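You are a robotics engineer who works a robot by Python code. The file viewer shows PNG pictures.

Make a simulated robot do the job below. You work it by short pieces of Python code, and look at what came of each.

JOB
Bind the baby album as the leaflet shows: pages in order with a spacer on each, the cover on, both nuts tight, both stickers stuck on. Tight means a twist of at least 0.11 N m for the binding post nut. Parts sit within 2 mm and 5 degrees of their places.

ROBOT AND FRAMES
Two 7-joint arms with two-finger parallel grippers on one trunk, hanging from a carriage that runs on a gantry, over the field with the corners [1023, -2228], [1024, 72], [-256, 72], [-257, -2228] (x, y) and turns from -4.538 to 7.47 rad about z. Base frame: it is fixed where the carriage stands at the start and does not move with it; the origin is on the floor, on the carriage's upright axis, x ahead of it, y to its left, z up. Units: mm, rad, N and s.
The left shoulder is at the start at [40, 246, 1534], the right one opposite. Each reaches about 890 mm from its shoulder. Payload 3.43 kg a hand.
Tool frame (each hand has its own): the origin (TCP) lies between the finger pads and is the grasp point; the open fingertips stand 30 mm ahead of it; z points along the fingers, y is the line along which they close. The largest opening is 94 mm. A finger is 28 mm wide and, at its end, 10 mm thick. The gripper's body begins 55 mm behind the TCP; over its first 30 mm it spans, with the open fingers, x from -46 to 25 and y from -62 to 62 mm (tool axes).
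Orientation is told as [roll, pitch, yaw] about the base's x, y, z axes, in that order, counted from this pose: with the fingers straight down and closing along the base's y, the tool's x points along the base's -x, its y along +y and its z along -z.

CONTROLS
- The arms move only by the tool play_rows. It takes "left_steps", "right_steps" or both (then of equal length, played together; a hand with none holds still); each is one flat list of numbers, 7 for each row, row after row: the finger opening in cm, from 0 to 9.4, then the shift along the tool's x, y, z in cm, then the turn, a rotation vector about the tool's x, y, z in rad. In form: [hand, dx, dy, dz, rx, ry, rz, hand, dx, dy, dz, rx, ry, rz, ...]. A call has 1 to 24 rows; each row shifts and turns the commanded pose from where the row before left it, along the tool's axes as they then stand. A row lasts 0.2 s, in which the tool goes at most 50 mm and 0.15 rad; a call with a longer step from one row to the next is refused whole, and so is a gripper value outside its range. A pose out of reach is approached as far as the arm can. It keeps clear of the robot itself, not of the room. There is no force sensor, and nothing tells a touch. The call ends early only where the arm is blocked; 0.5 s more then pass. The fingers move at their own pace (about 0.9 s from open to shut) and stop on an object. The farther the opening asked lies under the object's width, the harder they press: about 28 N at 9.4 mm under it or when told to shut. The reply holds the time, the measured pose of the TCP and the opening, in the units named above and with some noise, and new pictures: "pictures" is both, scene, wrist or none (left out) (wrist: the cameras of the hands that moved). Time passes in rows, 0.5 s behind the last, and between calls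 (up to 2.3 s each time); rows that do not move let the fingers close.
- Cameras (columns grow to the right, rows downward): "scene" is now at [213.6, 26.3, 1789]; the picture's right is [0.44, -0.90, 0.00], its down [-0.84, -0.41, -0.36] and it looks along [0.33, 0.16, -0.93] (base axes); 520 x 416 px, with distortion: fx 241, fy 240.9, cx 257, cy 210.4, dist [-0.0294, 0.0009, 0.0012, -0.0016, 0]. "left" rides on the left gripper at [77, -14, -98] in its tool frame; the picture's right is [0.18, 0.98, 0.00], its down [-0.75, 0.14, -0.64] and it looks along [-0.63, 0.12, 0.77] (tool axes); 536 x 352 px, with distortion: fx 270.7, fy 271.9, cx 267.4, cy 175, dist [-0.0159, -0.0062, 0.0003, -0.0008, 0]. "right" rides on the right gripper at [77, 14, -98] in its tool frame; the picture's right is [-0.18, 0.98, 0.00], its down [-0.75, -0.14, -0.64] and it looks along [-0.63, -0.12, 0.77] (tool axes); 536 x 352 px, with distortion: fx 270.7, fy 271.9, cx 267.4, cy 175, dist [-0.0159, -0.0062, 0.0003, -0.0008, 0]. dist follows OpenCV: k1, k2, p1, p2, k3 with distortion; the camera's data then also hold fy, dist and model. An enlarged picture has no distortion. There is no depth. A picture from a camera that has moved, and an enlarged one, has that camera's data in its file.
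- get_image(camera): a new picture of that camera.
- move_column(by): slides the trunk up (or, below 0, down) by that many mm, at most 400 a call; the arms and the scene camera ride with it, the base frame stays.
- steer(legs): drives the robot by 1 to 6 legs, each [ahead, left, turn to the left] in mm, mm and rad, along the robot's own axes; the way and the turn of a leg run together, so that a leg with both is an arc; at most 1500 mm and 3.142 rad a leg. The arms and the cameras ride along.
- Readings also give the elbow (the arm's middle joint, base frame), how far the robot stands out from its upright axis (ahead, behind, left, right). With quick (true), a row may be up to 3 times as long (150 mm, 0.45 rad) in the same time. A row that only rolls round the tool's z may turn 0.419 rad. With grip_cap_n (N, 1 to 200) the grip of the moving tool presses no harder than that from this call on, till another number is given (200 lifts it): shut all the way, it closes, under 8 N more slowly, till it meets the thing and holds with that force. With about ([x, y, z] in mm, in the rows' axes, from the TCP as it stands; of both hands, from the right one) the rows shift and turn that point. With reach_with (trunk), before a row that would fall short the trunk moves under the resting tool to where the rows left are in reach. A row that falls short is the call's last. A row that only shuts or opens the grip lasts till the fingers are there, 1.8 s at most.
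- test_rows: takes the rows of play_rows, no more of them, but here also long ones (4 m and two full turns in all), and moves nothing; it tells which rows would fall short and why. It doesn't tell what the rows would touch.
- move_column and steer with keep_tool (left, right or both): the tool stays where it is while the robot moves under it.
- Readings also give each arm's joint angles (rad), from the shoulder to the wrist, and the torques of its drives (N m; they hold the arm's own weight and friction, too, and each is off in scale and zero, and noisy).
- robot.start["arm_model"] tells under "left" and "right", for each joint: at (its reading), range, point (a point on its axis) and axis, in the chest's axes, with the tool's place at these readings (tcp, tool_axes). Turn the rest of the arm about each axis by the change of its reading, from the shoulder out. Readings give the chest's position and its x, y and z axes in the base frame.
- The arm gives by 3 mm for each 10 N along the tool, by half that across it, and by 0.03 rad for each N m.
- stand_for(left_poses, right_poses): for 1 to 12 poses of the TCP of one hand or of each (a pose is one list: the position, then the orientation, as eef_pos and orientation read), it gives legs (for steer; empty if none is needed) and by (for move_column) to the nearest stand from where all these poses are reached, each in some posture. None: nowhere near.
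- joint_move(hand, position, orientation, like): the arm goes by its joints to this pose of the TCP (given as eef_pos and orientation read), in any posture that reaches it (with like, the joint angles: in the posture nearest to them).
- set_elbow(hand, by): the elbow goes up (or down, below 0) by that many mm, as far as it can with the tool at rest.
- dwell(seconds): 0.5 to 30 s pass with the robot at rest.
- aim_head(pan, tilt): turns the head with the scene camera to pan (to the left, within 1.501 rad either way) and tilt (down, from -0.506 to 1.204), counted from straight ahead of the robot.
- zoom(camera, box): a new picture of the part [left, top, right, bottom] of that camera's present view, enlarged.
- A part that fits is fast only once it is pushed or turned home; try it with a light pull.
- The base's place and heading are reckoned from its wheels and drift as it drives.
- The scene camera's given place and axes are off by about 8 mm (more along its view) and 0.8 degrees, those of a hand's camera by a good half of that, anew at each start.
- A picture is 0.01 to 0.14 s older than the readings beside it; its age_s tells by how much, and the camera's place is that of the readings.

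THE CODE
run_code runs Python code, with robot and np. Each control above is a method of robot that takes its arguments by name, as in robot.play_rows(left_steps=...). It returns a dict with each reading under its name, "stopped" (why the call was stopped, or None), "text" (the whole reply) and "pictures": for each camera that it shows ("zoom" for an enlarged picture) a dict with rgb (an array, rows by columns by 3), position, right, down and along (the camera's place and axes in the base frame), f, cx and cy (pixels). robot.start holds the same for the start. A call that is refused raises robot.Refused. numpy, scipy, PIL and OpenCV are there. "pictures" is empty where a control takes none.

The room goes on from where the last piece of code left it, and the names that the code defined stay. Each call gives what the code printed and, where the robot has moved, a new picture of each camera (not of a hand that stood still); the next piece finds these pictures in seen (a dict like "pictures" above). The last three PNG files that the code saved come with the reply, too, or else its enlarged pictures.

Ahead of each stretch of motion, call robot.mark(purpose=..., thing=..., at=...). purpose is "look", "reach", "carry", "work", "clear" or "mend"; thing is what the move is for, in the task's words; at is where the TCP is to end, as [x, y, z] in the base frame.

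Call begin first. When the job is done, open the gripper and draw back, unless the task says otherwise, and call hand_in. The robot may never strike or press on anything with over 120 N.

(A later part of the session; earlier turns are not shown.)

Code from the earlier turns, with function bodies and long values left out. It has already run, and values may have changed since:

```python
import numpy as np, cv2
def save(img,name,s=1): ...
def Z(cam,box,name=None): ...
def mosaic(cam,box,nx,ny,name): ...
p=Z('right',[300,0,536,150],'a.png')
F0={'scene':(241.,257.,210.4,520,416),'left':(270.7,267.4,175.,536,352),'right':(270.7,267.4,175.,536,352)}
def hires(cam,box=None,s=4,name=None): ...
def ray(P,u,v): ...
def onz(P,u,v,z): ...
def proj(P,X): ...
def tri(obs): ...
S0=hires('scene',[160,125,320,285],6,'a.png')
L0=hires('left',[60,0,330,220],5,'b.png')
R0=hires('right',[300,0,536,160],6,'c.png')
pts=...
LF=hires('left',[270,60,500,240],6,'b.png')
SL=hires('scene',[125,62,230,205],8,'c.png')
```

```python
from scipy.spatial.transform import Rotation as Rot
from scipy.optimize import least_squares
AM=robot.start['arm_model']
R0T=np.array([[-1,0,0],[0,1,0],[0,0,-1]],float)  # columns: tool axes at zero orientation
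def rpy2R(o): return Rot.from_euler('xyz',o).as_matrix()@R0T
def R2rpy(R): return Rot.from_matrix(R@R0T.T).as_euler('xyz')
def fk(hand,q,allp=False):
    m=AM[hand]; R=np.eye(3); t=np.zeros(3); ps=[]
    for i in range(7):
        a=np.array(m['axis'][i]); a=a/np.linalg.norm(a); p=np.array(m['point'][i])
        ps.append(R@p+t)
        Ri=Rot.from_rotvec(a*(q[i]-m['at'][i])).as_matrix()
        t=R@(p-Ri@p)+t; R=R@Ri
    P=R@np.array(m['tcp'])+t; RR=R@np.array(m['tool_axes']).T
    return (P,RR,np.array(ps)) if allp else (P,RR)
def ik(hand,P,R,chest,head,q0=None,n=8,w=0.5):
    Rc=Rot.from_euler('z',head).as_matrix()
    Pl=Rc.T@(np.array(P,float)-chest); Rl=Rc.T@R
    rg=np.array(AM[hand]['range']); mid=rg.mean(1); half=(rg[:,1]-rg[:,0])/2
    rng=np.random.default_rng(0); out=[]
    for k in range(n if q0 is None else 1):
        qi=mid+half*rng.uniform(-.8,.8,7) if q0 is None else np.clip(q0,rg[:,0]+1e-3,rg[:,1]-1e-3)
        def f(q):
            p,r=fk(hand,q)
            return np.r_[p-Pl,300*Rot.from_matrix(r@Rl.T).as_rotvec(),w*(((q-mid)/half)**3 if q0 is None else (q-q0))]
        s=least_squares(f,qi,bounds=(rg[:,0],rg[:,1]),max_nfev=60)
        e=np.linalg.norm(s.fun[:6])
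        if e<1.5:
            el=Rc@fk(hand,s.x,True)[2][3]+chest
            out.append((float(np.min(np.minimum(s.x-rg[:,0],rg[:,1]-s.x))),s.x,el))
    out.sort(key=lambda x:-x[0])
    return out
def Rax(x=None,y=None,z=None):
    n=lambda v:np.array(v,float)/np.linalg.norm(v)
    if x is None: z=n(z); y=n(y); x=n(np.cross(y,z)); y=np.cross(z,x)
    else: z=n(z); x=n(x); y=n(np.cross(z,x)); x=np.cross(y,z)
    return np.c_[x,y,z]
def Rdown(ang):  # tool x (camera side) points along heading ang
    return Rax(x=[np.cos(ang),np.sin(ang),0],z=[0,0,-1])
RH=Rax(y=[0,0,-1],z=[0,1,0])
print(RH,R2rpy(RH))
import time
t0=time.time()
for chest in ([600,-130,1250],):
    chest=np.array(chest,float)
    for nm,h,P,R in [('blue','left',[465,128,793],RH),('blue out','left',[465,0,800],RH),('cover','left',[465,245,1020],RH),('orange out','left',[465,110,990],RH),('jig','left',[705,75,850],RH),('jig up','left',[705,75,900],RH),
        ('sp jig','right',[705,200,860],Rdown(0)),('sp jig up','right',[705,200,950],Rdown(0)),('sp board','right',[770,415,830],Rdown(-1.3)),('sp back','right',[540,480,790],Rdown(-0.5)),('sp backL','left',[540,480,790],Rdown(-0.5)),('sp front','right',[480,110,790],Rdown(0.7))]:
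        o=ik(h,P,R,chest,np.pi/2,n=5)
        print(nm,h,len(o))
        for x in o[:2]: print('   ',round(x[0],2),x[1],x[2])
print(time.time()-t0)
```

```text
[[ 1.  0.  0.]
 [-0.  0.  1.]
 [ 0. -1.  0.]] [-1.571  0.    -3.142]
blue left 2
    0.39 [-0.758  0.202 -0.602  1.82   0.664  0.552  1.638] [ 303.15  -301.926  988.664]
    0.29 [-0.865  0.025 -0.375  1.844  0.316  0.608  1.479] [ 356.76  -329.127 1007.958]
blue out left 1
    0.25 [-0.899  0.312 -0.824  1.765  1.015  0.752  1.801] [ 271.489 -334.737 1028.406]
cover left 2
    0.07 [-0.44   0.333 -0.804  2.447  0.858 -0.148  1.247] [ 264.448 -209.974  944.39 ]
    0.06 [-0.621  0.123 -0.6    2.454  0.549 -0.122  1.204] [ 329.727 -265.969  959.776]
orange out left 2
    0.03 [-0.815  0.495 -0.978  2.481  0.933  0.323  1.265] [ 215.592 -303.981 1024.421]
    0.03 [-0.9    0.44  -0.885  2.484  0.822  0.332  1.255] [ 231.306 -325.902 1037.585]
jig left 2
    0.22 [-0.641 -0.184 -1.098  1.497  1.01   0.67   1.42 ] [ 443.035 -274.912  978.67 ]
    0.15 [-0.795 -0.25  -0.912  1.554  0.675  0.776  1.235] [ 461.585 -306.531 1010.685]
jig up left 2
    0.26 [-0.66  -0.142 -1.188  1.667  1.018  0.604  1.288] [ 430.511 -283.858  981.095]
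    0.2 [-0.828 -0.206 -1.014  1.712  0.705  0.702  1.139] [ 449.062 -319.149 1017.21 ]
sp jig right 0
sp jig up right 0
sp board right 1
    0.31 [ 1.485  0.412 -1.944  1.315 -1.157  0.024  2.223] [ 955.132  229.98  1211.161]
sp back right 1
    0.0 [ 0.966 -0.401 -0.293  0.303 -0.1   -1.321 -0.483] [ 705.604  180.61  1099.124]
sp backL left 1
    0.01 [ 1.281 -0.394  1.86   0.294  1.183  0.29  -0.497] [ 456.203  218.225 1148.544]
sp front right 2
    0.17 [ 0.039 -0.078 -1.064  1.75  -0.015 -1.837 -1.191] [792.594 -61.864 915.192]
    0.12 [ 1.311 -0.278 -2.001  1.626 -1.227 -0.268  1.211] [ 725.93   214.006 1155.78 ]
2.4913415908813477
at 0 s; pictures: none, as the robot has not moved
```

```python
def _rod(a,th):
    K=np.array([[0,-a[2],a[1]],[a[2],0,-a[0]],[-a[1],a[0],0]]); return np.eye(3)+np.sin(th)*K+(1-np.cos(th))*K@K
_A={h:(np.array(AM[h]['axis'])/np.linalg.norm(AM[h]['axis'],axis=1)[:,None],np.array(AM[h]['point']),np.array(AM[h]['at']),np.array(AM[h]['tcp']),np.array(AM[h]['tool_axes']).T,np.array(AM[h]['range'])) for h in ('left','right')}
def fkj(hand,q):
    ax,pt,at,tcp,TA,rg=_A[hand]; R=np.eye(3); t=np.zeros(3); ps=np.zeros((7,3)); As=np.zeros((7,3))
    for i in range(7):
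        ps[i]=R@pt[i]+t; As[i]=R@ax[i]; Ri=_rod(ax[i],q[i]-at[i]); t=R@(pt[i]-Ri@pt[i])+t; R=R@Ri
    P=R@tcp+t
    return P,R@TA,ps,np.vstack([np.cross(As,P-ps).T,300*As.T])
def rv(R):
    return cv2.Rodrigues(R)[0].ravel()
def ik1(hand,Pl,Rl,q,it=60,cen=0.15):
    rg=_A[hand][5]; q=np.array(q,float)
    for k in range(it):
        P,R,ps,J=fkj(hand,q); e=np.r_[Pl-P,300*rv(Rl@R.T)]
        n=np.linalg.norm(e)
        if n>120: e*=120/n
        Ji=J.T@np.linalg.inv(J@J.T+25*np.eye(6))
        g=(np.exp(-4*(q-rg[:,0]))-np.exp(-4*(rg[:,1]-q)))*cen if k<it-6 else np.zeros(7)
        q=np.clip(q+Ji@e+(np.eye(7)-Ji@J)@g,rg[:,0],rg[:,1])
    P,R,ps,J=fkj(hand,q)
    return q,np.linalg.norm(np.r_[Pl-P,300*rv(Rl@R.T)]),ps
def ik(hand,P,R,chest,head,q0=None,n=8,cen=0.5):
    Rc=Rot.from_euler('z',head).as_matrix(); chest=np.array(chest,float)
    Pl=Rc.T@(np.array(P,float)-chest); Rl=Rc.T@R; rg=_A[hand][5]; mid=rg.mean(1); half=(rg[:,1]-rg[:,0])/2
    rng=np.random.default_rng(0); out=[]
    for k in range(n if q0 is None else 1):
        q,e,ps=ik1(hand,Pl,Rl,mid+half*rng.uniform(-.8,.8,7) if q0 is None else q0,cen=cen)
        if e<1.5:
            if not any(np.abs(q-o[1]).max()<0.25 for o in out):
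                out.append((float(np.min(np.minimum(q-rg[:,0],rg[:,1]-q))),q,Rc@ps[3]+chest))
    out.sort(key=lambda x:-x[0]); return out
tests=[('blue','left',[465,128,793],RH),('blue out','left',[465,0,800],RH),('cover','left',[465,245,1020],RH),('orange out','left',[465,110,990],RH),('jig','left',[705,75,850],RH),('jig up','left',[705,75,900],RH),
        ('sp jig','right',[705,200,860],Rdown(0)),('sp jig up','right',[705,200,950],Rdown(0)),('sp jigB','right',[705,200,860],Rdown(np.pi)),('sp board','right',[770,415,830],Rdown(-1.3)),('sp back','right',[540,480,790],Rdown(-0.5)),('sp backL','left',[540,480,790],Rdown(-0.5)),('sp front','right',[480,110,790],Rdown(0.7)),('sp frontB','right',[480,110,790],Rdown(0.7-np.pi))]
t0=time.time()
print([t[0] for t in tests])
for cx_ in (520,620):
  for cy_ in (-80,-180,-300):
    for cz in (1150,1280,1380):
        r=[]
        for nm,h,P,R in tests:
            o=ik(h,P,R,[cx_,cy_,cz],np.pi/2,n=6); r.append(o[0][0] if o else -1)
        print(cx_,cy_,cz,np.round(r,2))
print(time.time()-t0)
```

```text
['blue', 'blue out', 'cover', 'orange out', 'jig', 'jig up', 'sp jig', 'sp jig up', 'sp jigB', 'sp board', 'sp back', 'sp backL', 'sp front', 'sp frontB']
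520 -80 1150 [ 0.43  0.21 -1.   -1.    0.07  0.08 -1.   -1.   -1.    0.31  0.36 -1.    0.19  0.19]
520 -80 1280 [ 0.47  0.25  0.21  0.27 -1.   -1.    0.23  0.04  0.23  0.39  0.3   0.18  0.27  0.27]
520 -80 1380 [ 0.27  0.21  0.51  0.4  -1.   -1.    0.42  0.26  0.42  0.47 -1.   -1.    0.53  0.52]
520 -180 1150 [ 0.49  0.38  0.1  -1.    0.02  0.02  0.31  0.26  0.31  0.31 -1.   -1.    0.33  0.33]
520 -180 1280 [ 0.48  0.42  0.36  0.27 -1.   -1.    0.37  0.34  0.38  0.39 -1.   -1.    0.34  0.35]
520 -180 1380 [ 0.28  0.27  0.55  0.56 -1.   -1.    0.44  0.38  0.43  0.5  -1.   -1.    0.4   0.42]
520 -300 1150 [ 0.55  0.46  0.42  0.12 -1.   -1.    0.34  0.31 -1.   -1.   -1.   -1.    0.38  0.38]
520 -300 1280 [ 0.45  0.49  0.53  0.41 -1.   -1.    0.39  0.36 -1.   -1.   -1.   -1.    0.36  0.24]
520 -300 1380 [ 0.23  0.3   0.52  0.54 -1.   -1.    0.45  0.4  -1.   -1.   -1.   -1.    0.35  0.28]
620 -80 1150 [ 0.34  0.15 -1.   -1.    0.36  0.37  0.11  0.06  0.11  0.33  0.07  0.4  -1.   -1.  ]
620 -80 1280 [ 0.41  0.2   0.06  0.12  0.23  0.3   0.34  0.17  0.34  0.38 -1.    0.38  0.24  0.24]
620 -80 1380 [ 0.46  0.33  0.38  0.34  0.03  0.14  0.38  0.37  0.39  0.43 -1.    0.13  0.31  0.31]
620 -180 1150 [ 0.36  0.32 -1.   -1.    0.3   0.29  0.41  0.37  0.41  0.32 -1.    0.08  0.09  0.09]
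620 -180 1280 [ 0.6   0.36  0.21  0.12  0.23  0.27  0.4   0.4   0.4   0.37 -1.   -1.    0.24  0.24]
620 -180 1380 [ 0.48  0.46  0.5   0.46  0.04  0.15  0.42  0.4   0.42  0.36 -1.   -1.    0.21  0.2 ]
620 -300 1150 [ 0.5   0.33  0.27 -1.    0.24  0.21  0.39  0.38 -1.   -1.   -1.   -1.    0.11  0.1 ]
620 -300 1280 [ 0.64  0.58  0.5   0.27  0.2   0.23  0.39  0.39 -1.   -1.   -1.   -1.    0.09  0.06]
620 -300 1380 [ 0.45  0.49  0.72  0.58  0.01  0.13  0.42  0.4   0.43 -1.   -1.   -1.    0.08 -1.  ]
15.073835372924805
at 0 s; pictures: none, as the robot has not moved
```

```python
ST={}
def upd(r):
    for k,v in r.items():
        if k not in('pictures','text'): ST[k]=v
    return r
upd(robot.start)
def show(r=None):
    s=ST
    print('t',s['time'],'stopped',s.get('stopped'))
    for h in('left','right'):
        print(h,np.array(s[h+'_eef_pos']),np.array(s[h+'_orientation']),s[h+'_finger_gap'],'q',np.array(s[h+'_joint angles']),'elbow',np.array(s[h+'_elbow']))
    print('base',s['robot x, y, heading'],'chest',s['chest position'])
def arc(tx,ty,th):
    x,y,h=ST['robot x, y, heading']; d=Rot.from_euler('z',-h).as_matrix()[:2,:2]@np.array([tx-x,ty-y]); a=th-h
    if abs(a)<1e-4: return [float(d[0]),float(d[1]),float(a)]
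    M=np.array([[np.sin(a),-(1-np.cos(a))],[1-np.cos(a),np.sin(a)]])/a
    v=np.linalg.solve(M,d); return [float(v[0]),float(v[1]),float(a)]
robot.mark(purpose='reach',thing='album pages (drive to face the table)',at=[200,213,1266])
leg=arc(615,-150,np.pi/2); print(leg)
r=upd(robot.steer(legs=[leg])); print(r['text'])
r=upd(robot.aim_head(pan=0.0,tilt=1.15)); print(r['text'])
```

```text
[366.5413624573307, -602.6702553809982, 1.5727963267948966]
time: 4.3
left_eef_pos: [198.1, 216.6, 1266.7]
left_orientation: [0.0, 0.0, 1.571]
left_finger_gap: 94.2
left_joint angles: [-0.522, 1.974, 0.29, 2.154, -1.161, 0.147, 2.346]
left_joint torques: [9.13, 15.14, 9.59, -1.29, -0.1, -0.01, -0.03]
left_elbow: [60.3, -9.0, 1640.1]
right_eef_pos: [633.4, 423.4, 1185.0]
right_orientation: [0.0, -0.001, 1.57]
right_finger_gap: 94.2
right_joint angles: [0.618, -0.209, -0.408, 1.269, 0.218, -1.922, 0.246]
right_joint torques: [14.93, -5.73, -0.68, 12.0, -0.02, 0.04, 0.18]
right_elbow: [774.4, 105.5, 1282.4]
trunk travel left (down, up): [-767.0, 14.0]
robot x, y, heading: [610.3, -148.9, 1.57]
stands out: [619.0, 94.0, 637.0, 314.0]
chest position: [612.2, -147.4, 1533.4]
chest axes: [[0.0014, 1.0, -0.0001], [-1.0, 0.0014, 0.0], [0.0, 0.0001, 1.0]]
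head pan, tilt: [0.456, 1.201]
cut short: leg 1
time: 5.6
left_eef_pos: [198.2, 216.7, 1266.7]
left_orientation: [0.0, 0.0, 1.571]
left_finger_gap: 94.2
left_joint angles: [-0.522, 1.974, 0.29, 2.154, -1.161, 0.147, 2.346]
left_joint torques: [9.56, 14.47, 9.22, -1.23, -0.12, -0.03, -0.09]
left_elbow: [60.3, -9.0, 1640.1]
right_eef_pos: [633.6, 423.6, 1185.1]
right_orientation: [0.0, -0.001, 1.57]
right_finger_gap: 94.2
right_joint angles: [0.618, -0.209, -0.408, 1.269, 0.218, -1.922, 0.246]
right_joint torques: [15.43, -6.23, -0.59, 11.75, -0.14, 0.03, 0.2]
right_elbow: [774.4, 105.5, 1282.4]
trunk travel left (down, up): [-767.0, 14.0]
robot x, y, heading: [610.5, -148.8, 1.57]
stands out: [619.0, 94.0, 637.0, 314.0]
chest position: [612.4, -147.3, 1533.4]
chest axes: [[0.0013, 1.0, 0.0], [-1.0, 0.0013, 0.0], [0.0, 0.0, 1.0]]
head pan, tilt: [0.002, 1.15]
at 6 s; pictures: scene, right, left
```

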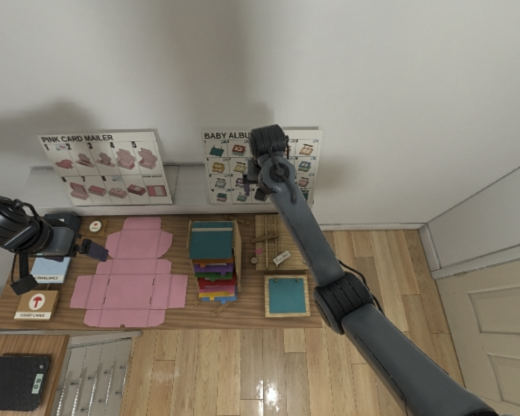

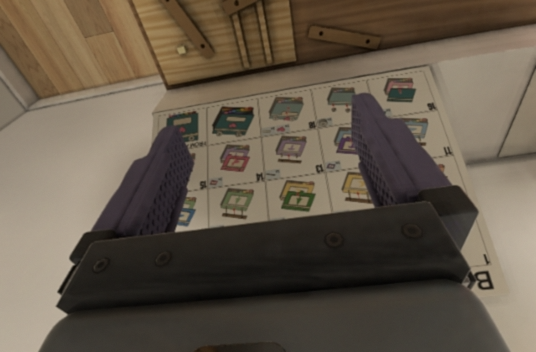

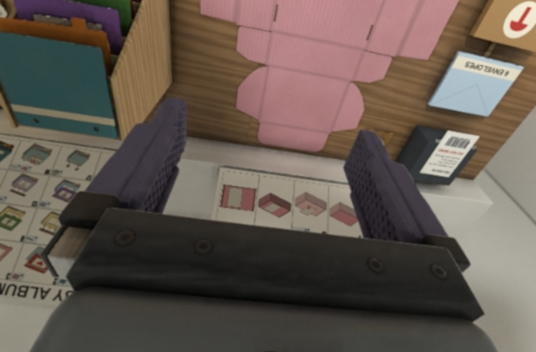

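```python
LOG=[]
def H(cam,box=None,s=4,name=None):
    P=hires(cam,box,s,name); P['ST']=dict(ST); LOG.append(P); P['id']=len(LOG)-1; return P
S1=H('scene',[175,205,335,335],7,'a.png')
R1=H('right',[120,0,450,230],5,'b.png')
R1z=H('right',[150,95,320,150],9,'c.png')
L1=H('left',[0,0,200,150],6)
```

```text
at 6 s; pictures: a.png, b.png, c.png
```

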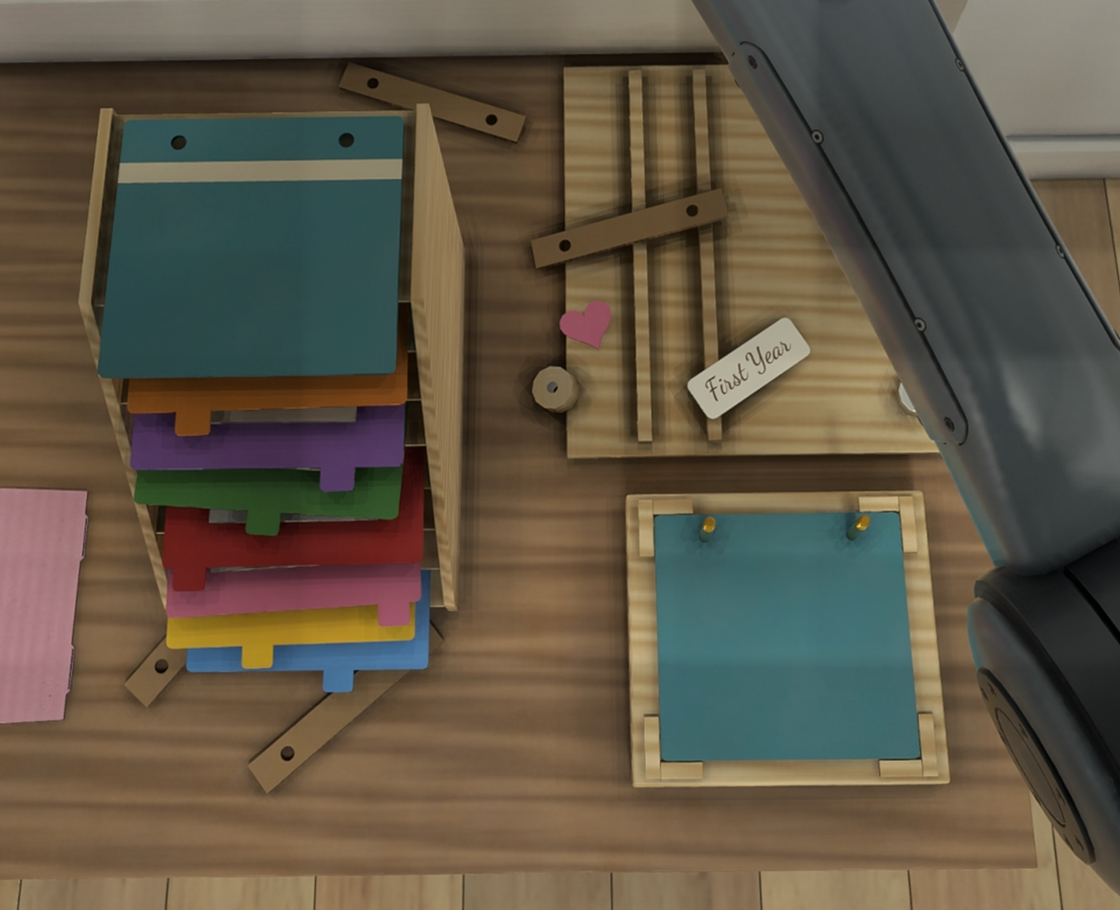

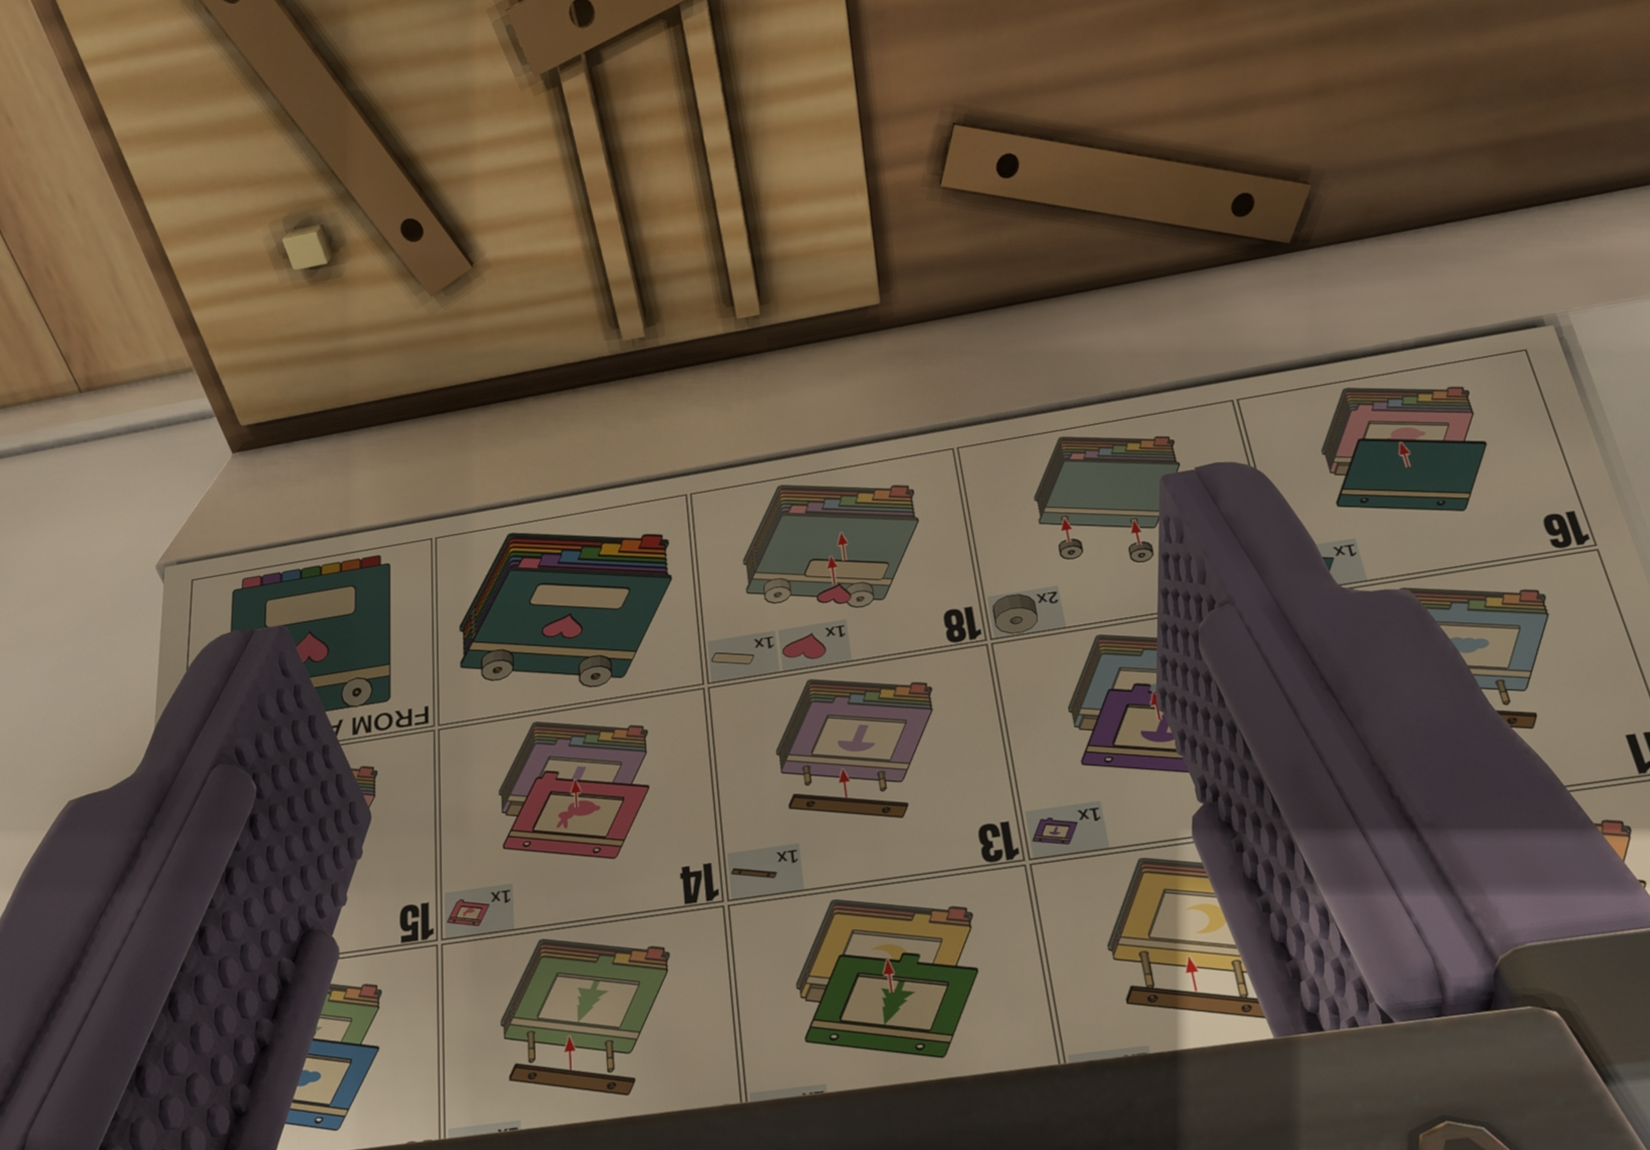

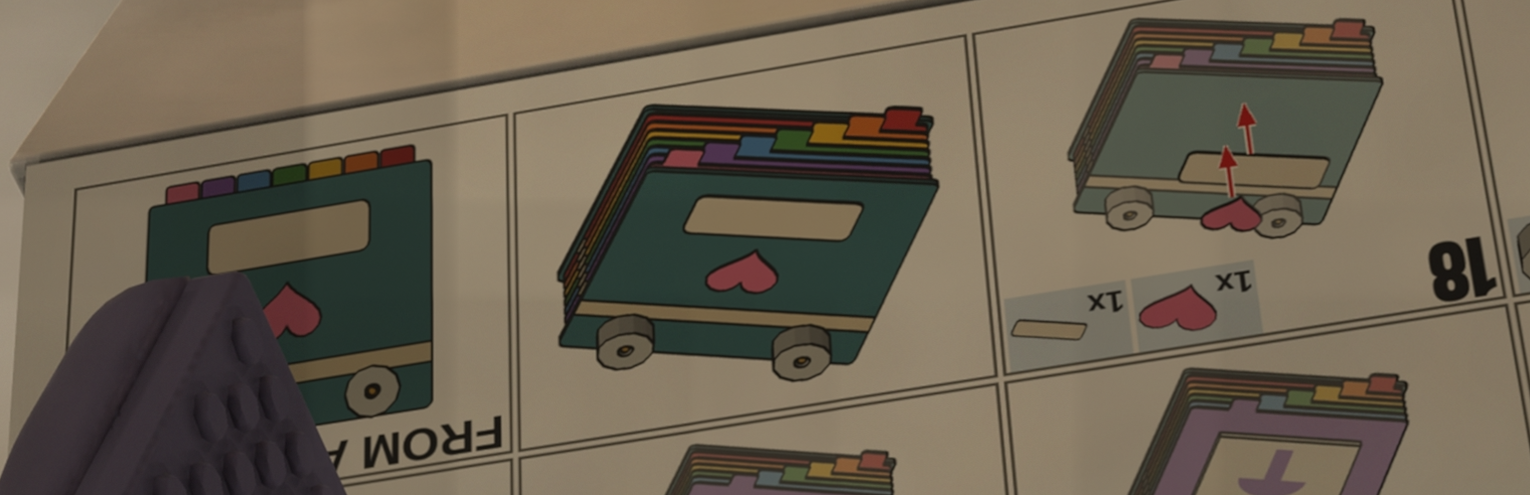

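```python
for P,c in((S0,'scene'),(L0,'left'),(R0,'right'),(LF,'left'),(SL,'scene')):
    P['stand']=0; LOG.append(P); P['id']=len(LOG)-1
STAND=1
for P in (S1,R1,R1z,L1): P['stand']=1
def H(cam,box=None,s=4,name=None):
    P=hires(cam,box,s,name); P['ST']=dict(ST); P['stand']=STAND; LOG.append(P); P['id']=len(LOG)-1; return P
def blob(P,u,v,r=14,dark=True):
    g=cv2.cvtColor(P['rgb'],cv2.COLOR_RGB2GRAY).astype(float)
    for it in range(2):
        x0,y0=int(round(u))-r,int(round(v))-r
        c=g[max(y0,0):y0+2*r+1,max(x0,0):x0+2*r+1]; x0=max(x0,0); y0=max(y0,0)
        c=cv2.GaussianBlur(c,(0,0),0.8)
        if not dark: c=-c
        bg=np.median(np.r_[c[0],c[-1],c[:,0],c[:,-1]]); th=bg-0.35*(bg-c.min())
        m=(c<th).astype(np.uint8); n,lab,stt,cen=cv2.connectedComponentsWithStats(m)
        k=1+np.argmin([np.hypot(*(cen[i]-[u-x0,v-y0]))+(100 if stt[i,4]<8 else 0) for i in range(1,n)])
        pts_=np.argwhere(lab==k)[:,::-1].astype(np.int32); hull=cv2.convexHull(pts_); M=cv2.moments(hull)
        u,v=x0+M['m10']/M['m00'],y0+M['m01']/M['m00']
    return u,v
def crops(items,name,r=20,k=5,cols=8):
    tiles=[]
    for it in items:
        lab,P,u,v=it[:4]
        M=np.array([[k,0,k*r-k*u],[0,k,k*r-k*v]],float)
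        t=cv2.warpAffine(P['rgb'],M,(2*r*k,2*r*k),flags=cv2.INTER_CUBIC)
        t=(255*(t/255.)**0.8).astype(np.uint8)
        c=r*k
        for d in(-1,1):
            cv2.line(t,(c+d*4,c),(c+d*14,c),(255,0,255),1); cv2.line(t,(c,c+d*4),(c,c+d*14),(255,0,255),1)
        cv2.putText(t,str(lab),(2,12),0,0.42,(0,255,0),1); t[-1]=255; t[:,-1]=255
        tiles.append(t)
    while len(tiles)%cols: tiles.append(np.zeros_like(tiles[0]))
    save(np.vstack([np.hstack(tiles[i:i+cols]) for i in range(0,len(tiles),cols)]),name)
OBS=[]
def add(P,d):
    for k,v in d.items():
        if len(v)==3: v=blob(P,v[0],v[1],v[2])
        OBS[:]=[o for o in OBS if not(o[0]==k and o[1] is P)]
        OBS.append((k,P,float(v[0]),float(v[1])))
add(S0,{'p1t':(646,328),'p2t':(691,240),'nutA':(616,202,7),'spR_n':(505,188,9),'spR_f':(406,188,9),'spM_r':(417,273,9),'bd_fr':(668,195),'bd_br':(398,90),'bd_fl':(539,437),'cov_l':(213,456,11),'cov_r':(283,342,11),'spF_n':(644,706,9),'spG_n':(540,773,9),'spB_l':(184,450,6),'cube':(427,152),'bk_fl':(770,452),'bk_bl':(615,385),'bk_fr':(839,303),'rail1':(556,379),'rail2':(578,337)})
add(L0,{'nutA':(680,925,12),'spR_n':(837,912,11),'spR_f':(982,882,11),'spM_r':(901,776,11),'spM_l':(891,617,11),'bd_fr':(626,943),'bd_br':(1052,997),'bd_bl':(1141,653),'cov_l':(816,423,22),'cov_r':(795,694,20),'spF_n':(189,133,16),'spB_l':(1185,400,13),'spB_r':(1089,553,13),'spC_l':(1015,213,14),'spC_r':(936,400,14),'cube':(970,935),'bk_fl':(234,642)})
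add(R0,{'p1t':(811,421),'p2t':(748,712),'nutA':(890,694,18),'spR_n':(1210,573,19),'bd_fr':(750,771),'bk_fl':(290,327),'bk_bl':(786,236),'bk_fr':(288,766),'rail1':(927,165),'rail2':(890,320)})
add(S1,{'p1t':(709,522),'p2t':(864,520),'spM_r':(692,210,10),'spM_l':(565,245,10),'bd_fl':(567,457),'bd_bl':(564,67),'cov_l':(178,142,12),'cov_r':(346,140,12),'spF_n':(287,753,11),'spG_n':(161,667,11),'spB_l':(373,83,10),'spB_r':(491,119,10),'bk_fl':(659,761),'bk_bl':(654,515),'bk_fr':(920,759),'rail1':(645,440),'rail2':(715,439),'rail1b':(635,71),'rail2b':(699,70)})
add(R1,{'spR_f':(412,229,18),'spB_l':(1243,204,18),'spB_r':(1007,165,18),'bd_bl':(879,302),'bd_br':(243,425),'cube':(305,249),'rail1b':(748,317),'rail2b':(633,338)})
crops([(f"{o[0]} {o[1]['id']}",)+o[1:] for o in OBS[:37]],'a.png')
crops([(f"{o[0]} {o[1]['id']}",)+o[1:] for o in OBS[37:]],'b.png')
save(L1['rgb'],'c.png')
```

```text
at 6 s; pictures: a.png, b.png, c.png
```

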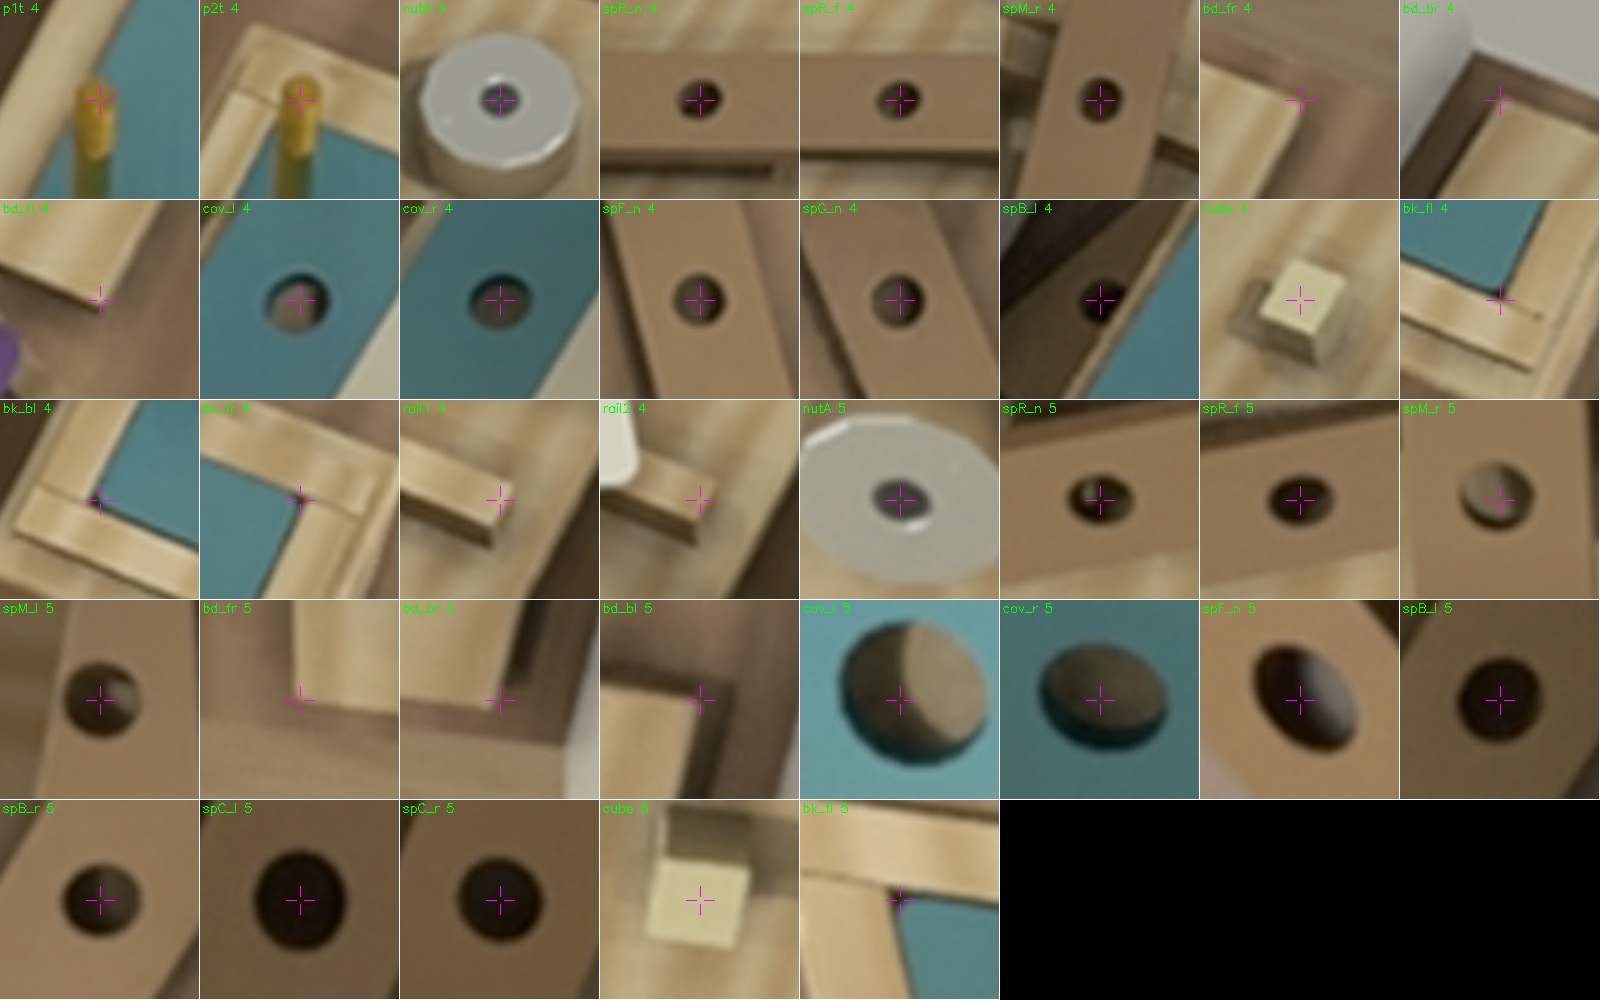

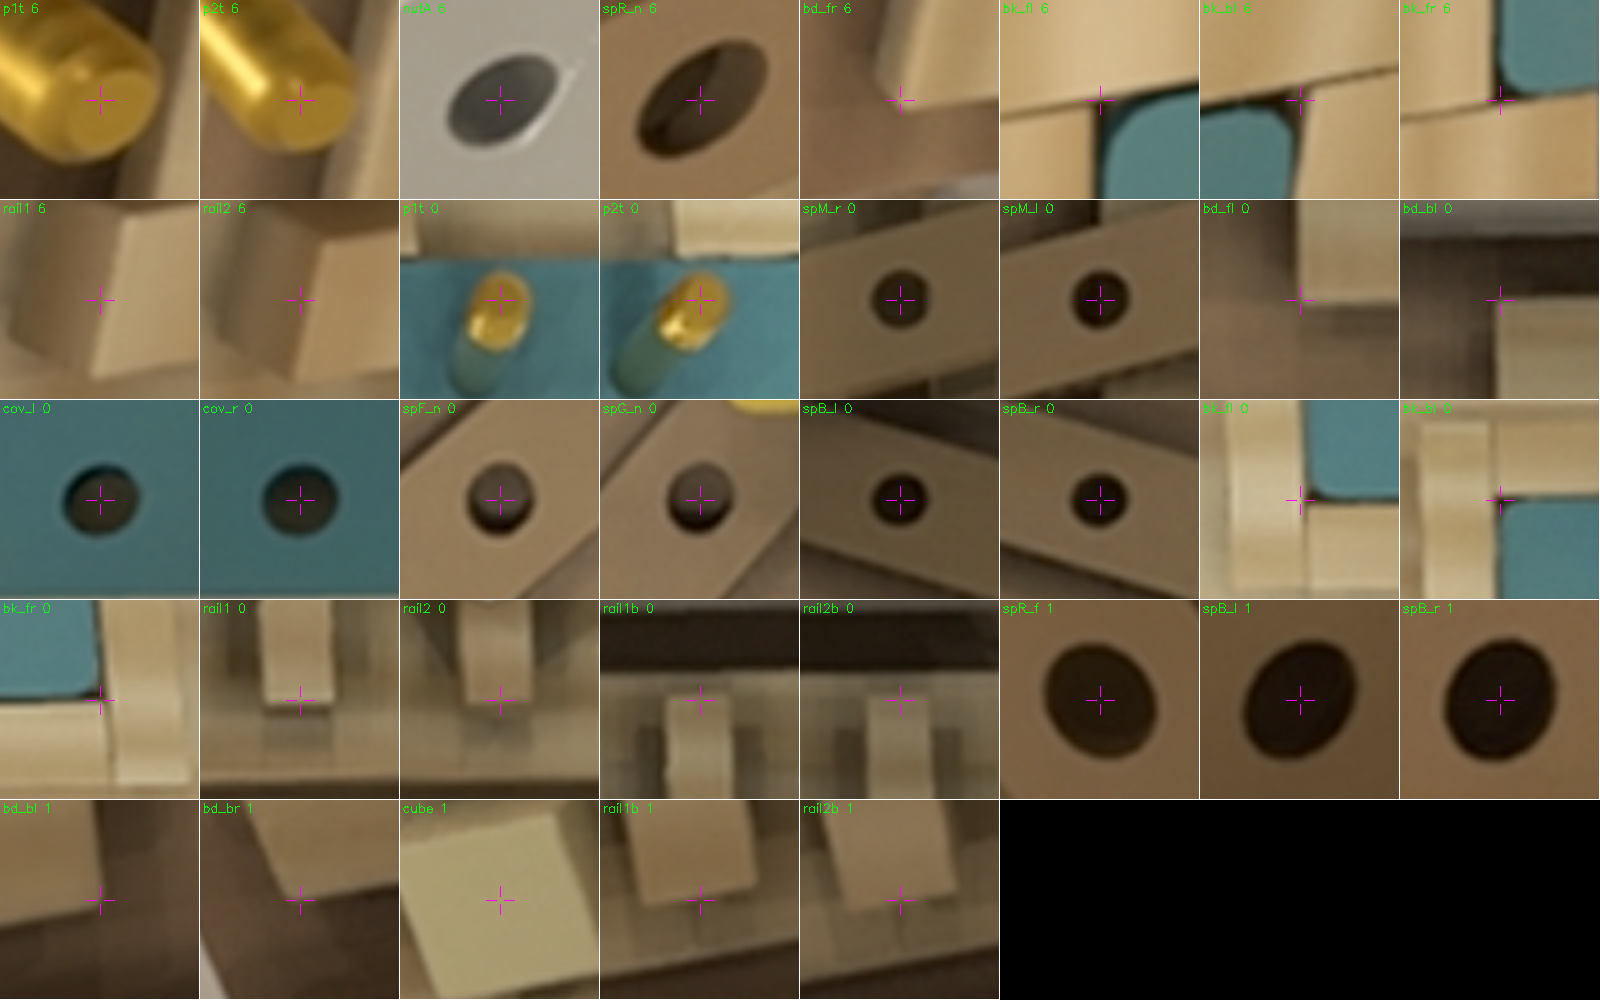

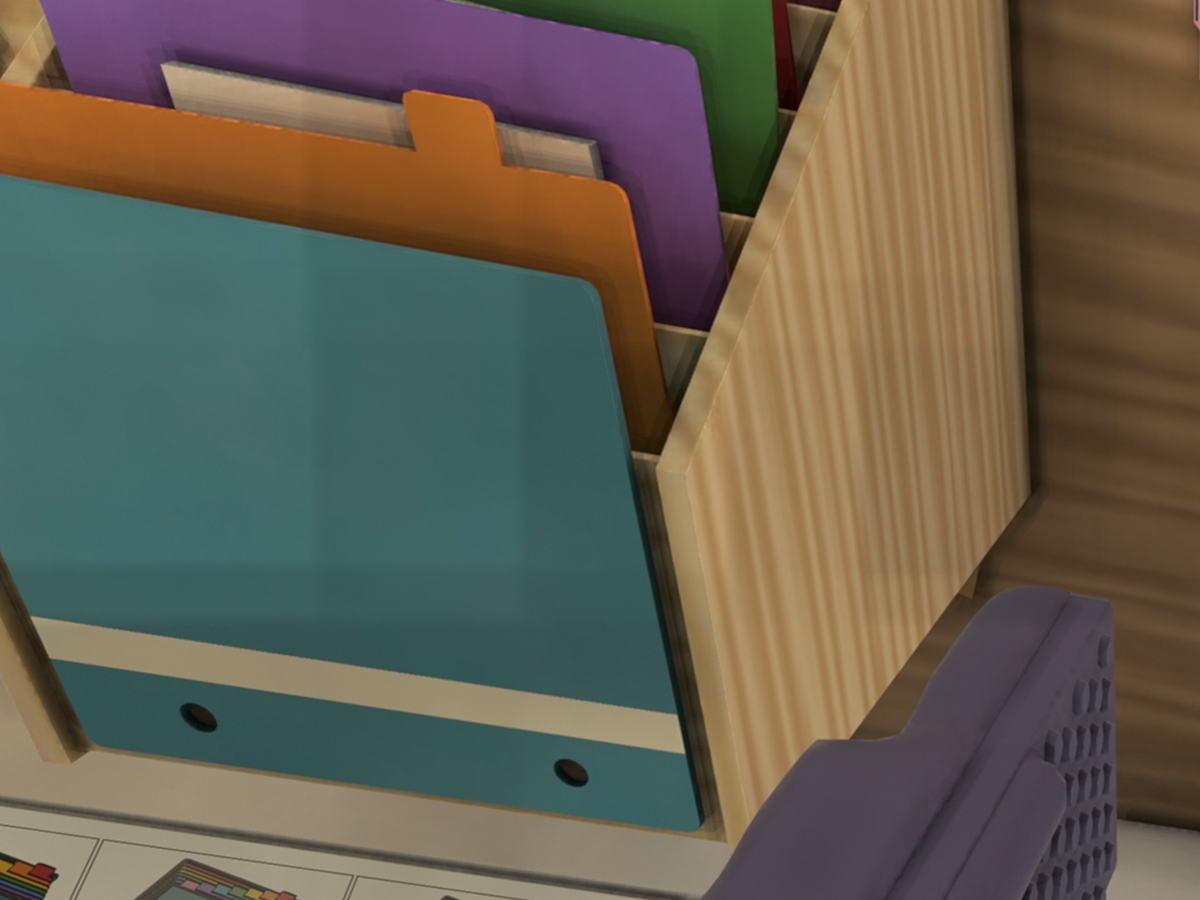

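```python
def nudge(P,d,k=5):
    for i,o in enumerate(OBS):
        if o[1] is P and o[0] in d: OBS[i]=(o[0],P,o[2]+d[o[0]][0]/k,o[3]+d[o[0]][1]/k)
nudge(S0,{'p1t':(-3,-8),'p2t':(2,-10),'bd_fr':(4,0),'bd_br':(0,-2),'bd_fl':(1,2),'cube':(3,-5),'bk_fl':(1,0),'bk_bl':(-7,2),'bk_fr':(6,-3),'rail1':(3,3),'rail2':(7,0)})
nudge(L0,{'spM_r':(-3,-4),'spM_l':(2,0),'bd_fr':(-2,3),'bd_br':(-5,9),'bd_bl':(-1,-4),'cov_l':(14,-6),'cov_r':(4,-3),'spF_n':(6,-2),'cube':(-1,3),'bk_fl':(-13,-13),'spB_r':(2,0)})
nudge(R0,{'p1t':(12,8),'p2t':(14,15),'nutA':(2,1),'spR_n':(3,-1),'bd_fr':(3,12),'bk_fl':(-8,5),'bk_bl':(10,-13),'bk_fr':(-7,3),'rail1':(8,-2),'rail2':(9,12)})
nudge(S1,{'p1t':(3,-8),'p2t':(6,-8),'bd_fl':(0,1),'bd_bl':(-3,-2),'bk_fl':(7,5),'bk_bl':(-3,-5),'bk_fr':(3,1),'rail1':(-2,5),'rail2':(-1,5),'rail1b':(-2,-6),'rail2b':(-2,-5),'spF_n':(1,-1),'spG_n':(1,-1)})
nudge(R1,{'bd_bl':(3,3),'bd_br':(-10,1),'cube':(0,4),'rail1b':(0,-3),'rail2b':(2,0)})
add(L1,{'cov_l':(571,772,24),'cov_r':(199,717,24)})
DC={c:np.zeros(6) for c in('scene','left','right')}   # mount error: shift (mm) and turn (rad) in camera axes
DS={0:np.zeros(3),1:np.zeros(3)}; REFSTAND=1
DV={}
LM={}
def corr(P,dc=None,ds=None,dv=None):
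    dc=DC[P['cam']] if dc is None else dc
    ds=DS.get(P.get('stand',STAND),np.zeros(3)) if ds is None else ds
    Rm=np.c_[P['right'],P['down'],P['along']]; U,_,Vt=np.linalg.svd(Rm); Rm=U@Vt
    pos=P['position']+Rm@dc[:3]; Rm=Rm@cv2.Rodrigues(np.array(dc[3:],float))[0]
    if dv is not None:
        pos=pos+dv[:3]; Rm=cv2.Rodrigues(np.array(dv[3:],float))[0]@Rm
    c,s=np.cos(ds[2]),np.sin(ds[2]); Rz=np.array([[c,-s,0],[s,c,0],[0,0,1]]); o=np.array([600,200,0.])
    pos=Rz@(pos-o)+o+[ds[0],ds[1],0]; Rm=Rz@Rm
    Q=dict(P); Q.update(position=pos,right=Rm[:,0],down=Rm[:,1],along=Rm[:,2]); return Q
def vkey(P): return (P['cam'],)+tuple(np.round(P['position']/1.0).astype(int))+tuple(np.round(P['along']*100).astype(int))
def C(P): return corr(P,dv=DV.get(vkey(P)))
EXTRA=[]  # functions of the landmark dict giving residuals
TOBS=[]   # (name, P, u, v, hand): a point fixed in that hand's tool frame
TLM={}; TPRI={}
def toolpose(P,h): return np.array(P['ST'][h+'_eef_pos'],float),rpy2R(P['ST'][h+'_orientation'])
def BA(verbose=True,thr=2.5):
    from collections import Counter
    cnt=Counter(o[0] for o in OBS); names=[n for n in cnt if cnt[n]>=2]
    ob=[o for o in OBS if o[0] in names]
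    for n in names:
        if n not in LM: LM[n]=tri([(C(o[1]),o[2],o[3]) for o in ob if o[0]==n])[0]
    stands=[s for s in DS if s!=REFSTAND]; views=list({vkey(o[1]) for o in ob}); cams=['scene','left','right']
    tn=list({o[0] for o in TOBS})
    x0=np.concatenate([DC[c]*[1,1,1,500,500,500] for c in cams]+[DS[s]*[1,1,500] for s in stands]+[DV.get(v,np.zeros(6))*[1,1,1,500,500,500] for v in views]+[LM[n] for n in names]+[TLM.get(n,TPRI[n][0]) for n in tn])
    sc=np.array([1,1,1,500,500,500.])
    grp={}
    for o in ob: grp.setdefault(id(o[1]),(o[1],[]))[1].append(o)
    grp=[(P,vkey(P),[names.index(o[0]) for o in l],np.array([o[2:4] for o in l]),l) for P,l in grp.values()]
    def un(x):
        dc={c:x[6*i:6*i+6]/sc for i,c in enumerate(cams)}; k=18
        ds={s:x[k+3*i:k+3*i+3]/[1,1,500] for i,s in enumerate(stands)}; ds[REFSTAND]=np.zeros(3); k+=3*len(stands)
        dv={v:x[k+6*i:k+6*i+6]/sc for i,v in enumerate(views)}; k+=6*len(views)
        X=x[k:k+3*len(names)].reshape(-1,3); k+=3*len(names)
        return dc,ds,dv,X,dict(zip(tn,x[k:].reshape(-1,3)))
    def f(x,det=False):
        dc,ds,dv,X,T=un(x); r=[]; D=[]
        for P,vk,idx,uv,l in grp:
            e=(proj(corr(P,dc[P['cam']],ds[P['stand']],dv[vk]),X[idx])-uv)
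            sg=np.maximum(0.17*P['f']/F0[P['cam']][0],0.12*P['f']/np.linalg.norm(X[idx]-P['position'],axis=1))[:,None]
            r.append((e/sg).ravel())
            if det: D+=[(o[0],P['id'],ee,np.linalg.norm(ee/s_)) for o,ee,s_ in zip(l,e,sg)]
        for n,P,u,v,h in TOBS:
            p,R=toolpose(P,h); Xw=p+R@T[n]; e=proj(corr(P,dc[P['cam']],np.zeros(3)),Xw)-[u,v]
            sg=(0.3 if P['cam']==h else 0.6)*P['f']/np.linalg.norm(Xw-P['position']); r.append(e/sg)
            if det: D.append((n,P['id'],e,np.linalg.norm(e/sg)))
        for n in tn: r.append((T[n]-TPRI[n][0])/TPRI[n][1])
        for c in cams: r.append(dc[c]/(np.array([4,4,7,.009,.009,.009])*(1 if c=='scene' else .6)))
        for s in stands: r.append(ds[s]/[8,8,.01])
        for v in views: r.append(dv[v]/[.35,.35,.35,.0007,.0007,.0007])
        L=dict(zip(names,X))
        for g in EXTRA: r.append(np.atleast_1d(g(L)))
        return D if det else np.concatenate(r)
    s=least_squares(f,x0,loss='soft_l1',f_scale=2.0,max_nfev=40)
    dc,ds,dv,X,T=un(s.x); DC.update(dc); DS.update(ds); DV.update(dv); LM.update(dict(zip(names,X))); TLM.update(T)
    cov=np.linalg.pinv(s.jac.T@s.jac); sd=np.sqrt(np.diag(cov))
    if verbose:
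        print('cost',s.cost,'n',len(s.fun),len(x0))
        for i,c in enumerate(cams): print(c,DC[c]*[1,1,1,1000,1000,1000],'+-',sd[6*i:6*i+6]*[1,1,1,2,2,2])
        print({k:v for k,v in DS.items()})
        k=18+3*len(stands)+6*len(views)
        if verbose is True:
          for i,n in enumerate(names): print(n,np.round(LM[n],1),np.round(sd[k+3*i:k+3*i+3],1),cnt[n])
        for n in tn: print(n,TLM[n])
        for d in f(s.x,True):
            if d[3]>thr: print('bad',d)
BA()
a=H('right',[130,0,230,70],10,'a.png')
crops([('S0',S0,455,190),('L0',L0,900,895),('R0',R0,1230,560)],'b.png',r=120,k=2,cols=3)
```

```text
cost 12.669441453119472 n 205 132
scene [ 2.288  1.421  5.339  6.123 -9.95  13.83 ] +- [2.418 2.086 3.633 2.175 2.484 3.23 ]
left [-0.007 -0.966 -2.69   9.635 -2.963  1.995] +- [2.11  1.854 2.681 2.801 2.928 2.787]
right [ 1.498  1.527  1.108 -3.829  0.206 -2.597] +- [1.856 1.973 3.081 3.345 3.573 2.846]
{0: array([-3.226,  0.096,  0.   ]), 1: array([0., 0., 0.])}
p1t [674.5 211.6 881.1] [2.  2.1 4.8] 3
p2t [755.7 211.8 880.6] [2.5 2.1 4.9] 3
nutA [804.6 294.5 806.6] [3.  2.3 5.6] 3
spR_n [777.4 379.7 808.6] [2.9 2.6 5.6] 3
spR_f [748.8 454.8 800.8] [2.8 2.9 5.8] 3
spM_r [675.5 403.5 816.3] [2.3 2.6 5.3] 3
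bd_fr [836.  262.5 794. ] [3.2 2.3 5.7] 3
bd_br [835.2 509.3 794.2] [3.8 3.4 6.3] 3
bd_fl [598.8 261.2 796. ] [1.9 2.2 5.8] 2
cov_l [ 417.5  368.3 1032.1] [1.7 2.4 3.6] 4
cov_r [ 498.   368.6 1032. ] [1.7 2.3 3.6] 4
spF_n [445.8 104.4 794.2] [1.6 2.1 5.3] 3
spG_n [373.1 149.5 794.5] [1.8 2.1 5.7] 2
spB_l [475.8 499.3 794.6] [1.8 3.  5.4] 4
cube [784.7 453.6 804.9] [3.2 2.9 5.9] 3
bk_fl [647.1  97.7 827.5] [2.  2.  5.1] 4
bk_bl [646.6 223.4 828.5] [2.  2.1 5.2] 3
bk_fr [782.7  98.  827.7] [2.8 2.2 5.5] 3
rail1 [643.8 268.3 804.7] [2.  2.2 5.4] 3
rail2 [684.1 268.6 804.3] [2.2 2.2 5.5] 3
spM_l [598.3 387.9 799.4] [2.  2.5 5.4] 2
bd_bl [598.2 508.6 794.4] [2.1 3.1 5.5] 3
spB_r [552.1 473.1 794.4] [1.9 2.9 5.4] 3
rail1b [643.7 502.9 800.9] [2.2 4.  9.5] 2
rail2b [684.3 502.5 801.7] [2.5 3.8 8.5] 2
at 6 s; pictures: a.png, b.png
```

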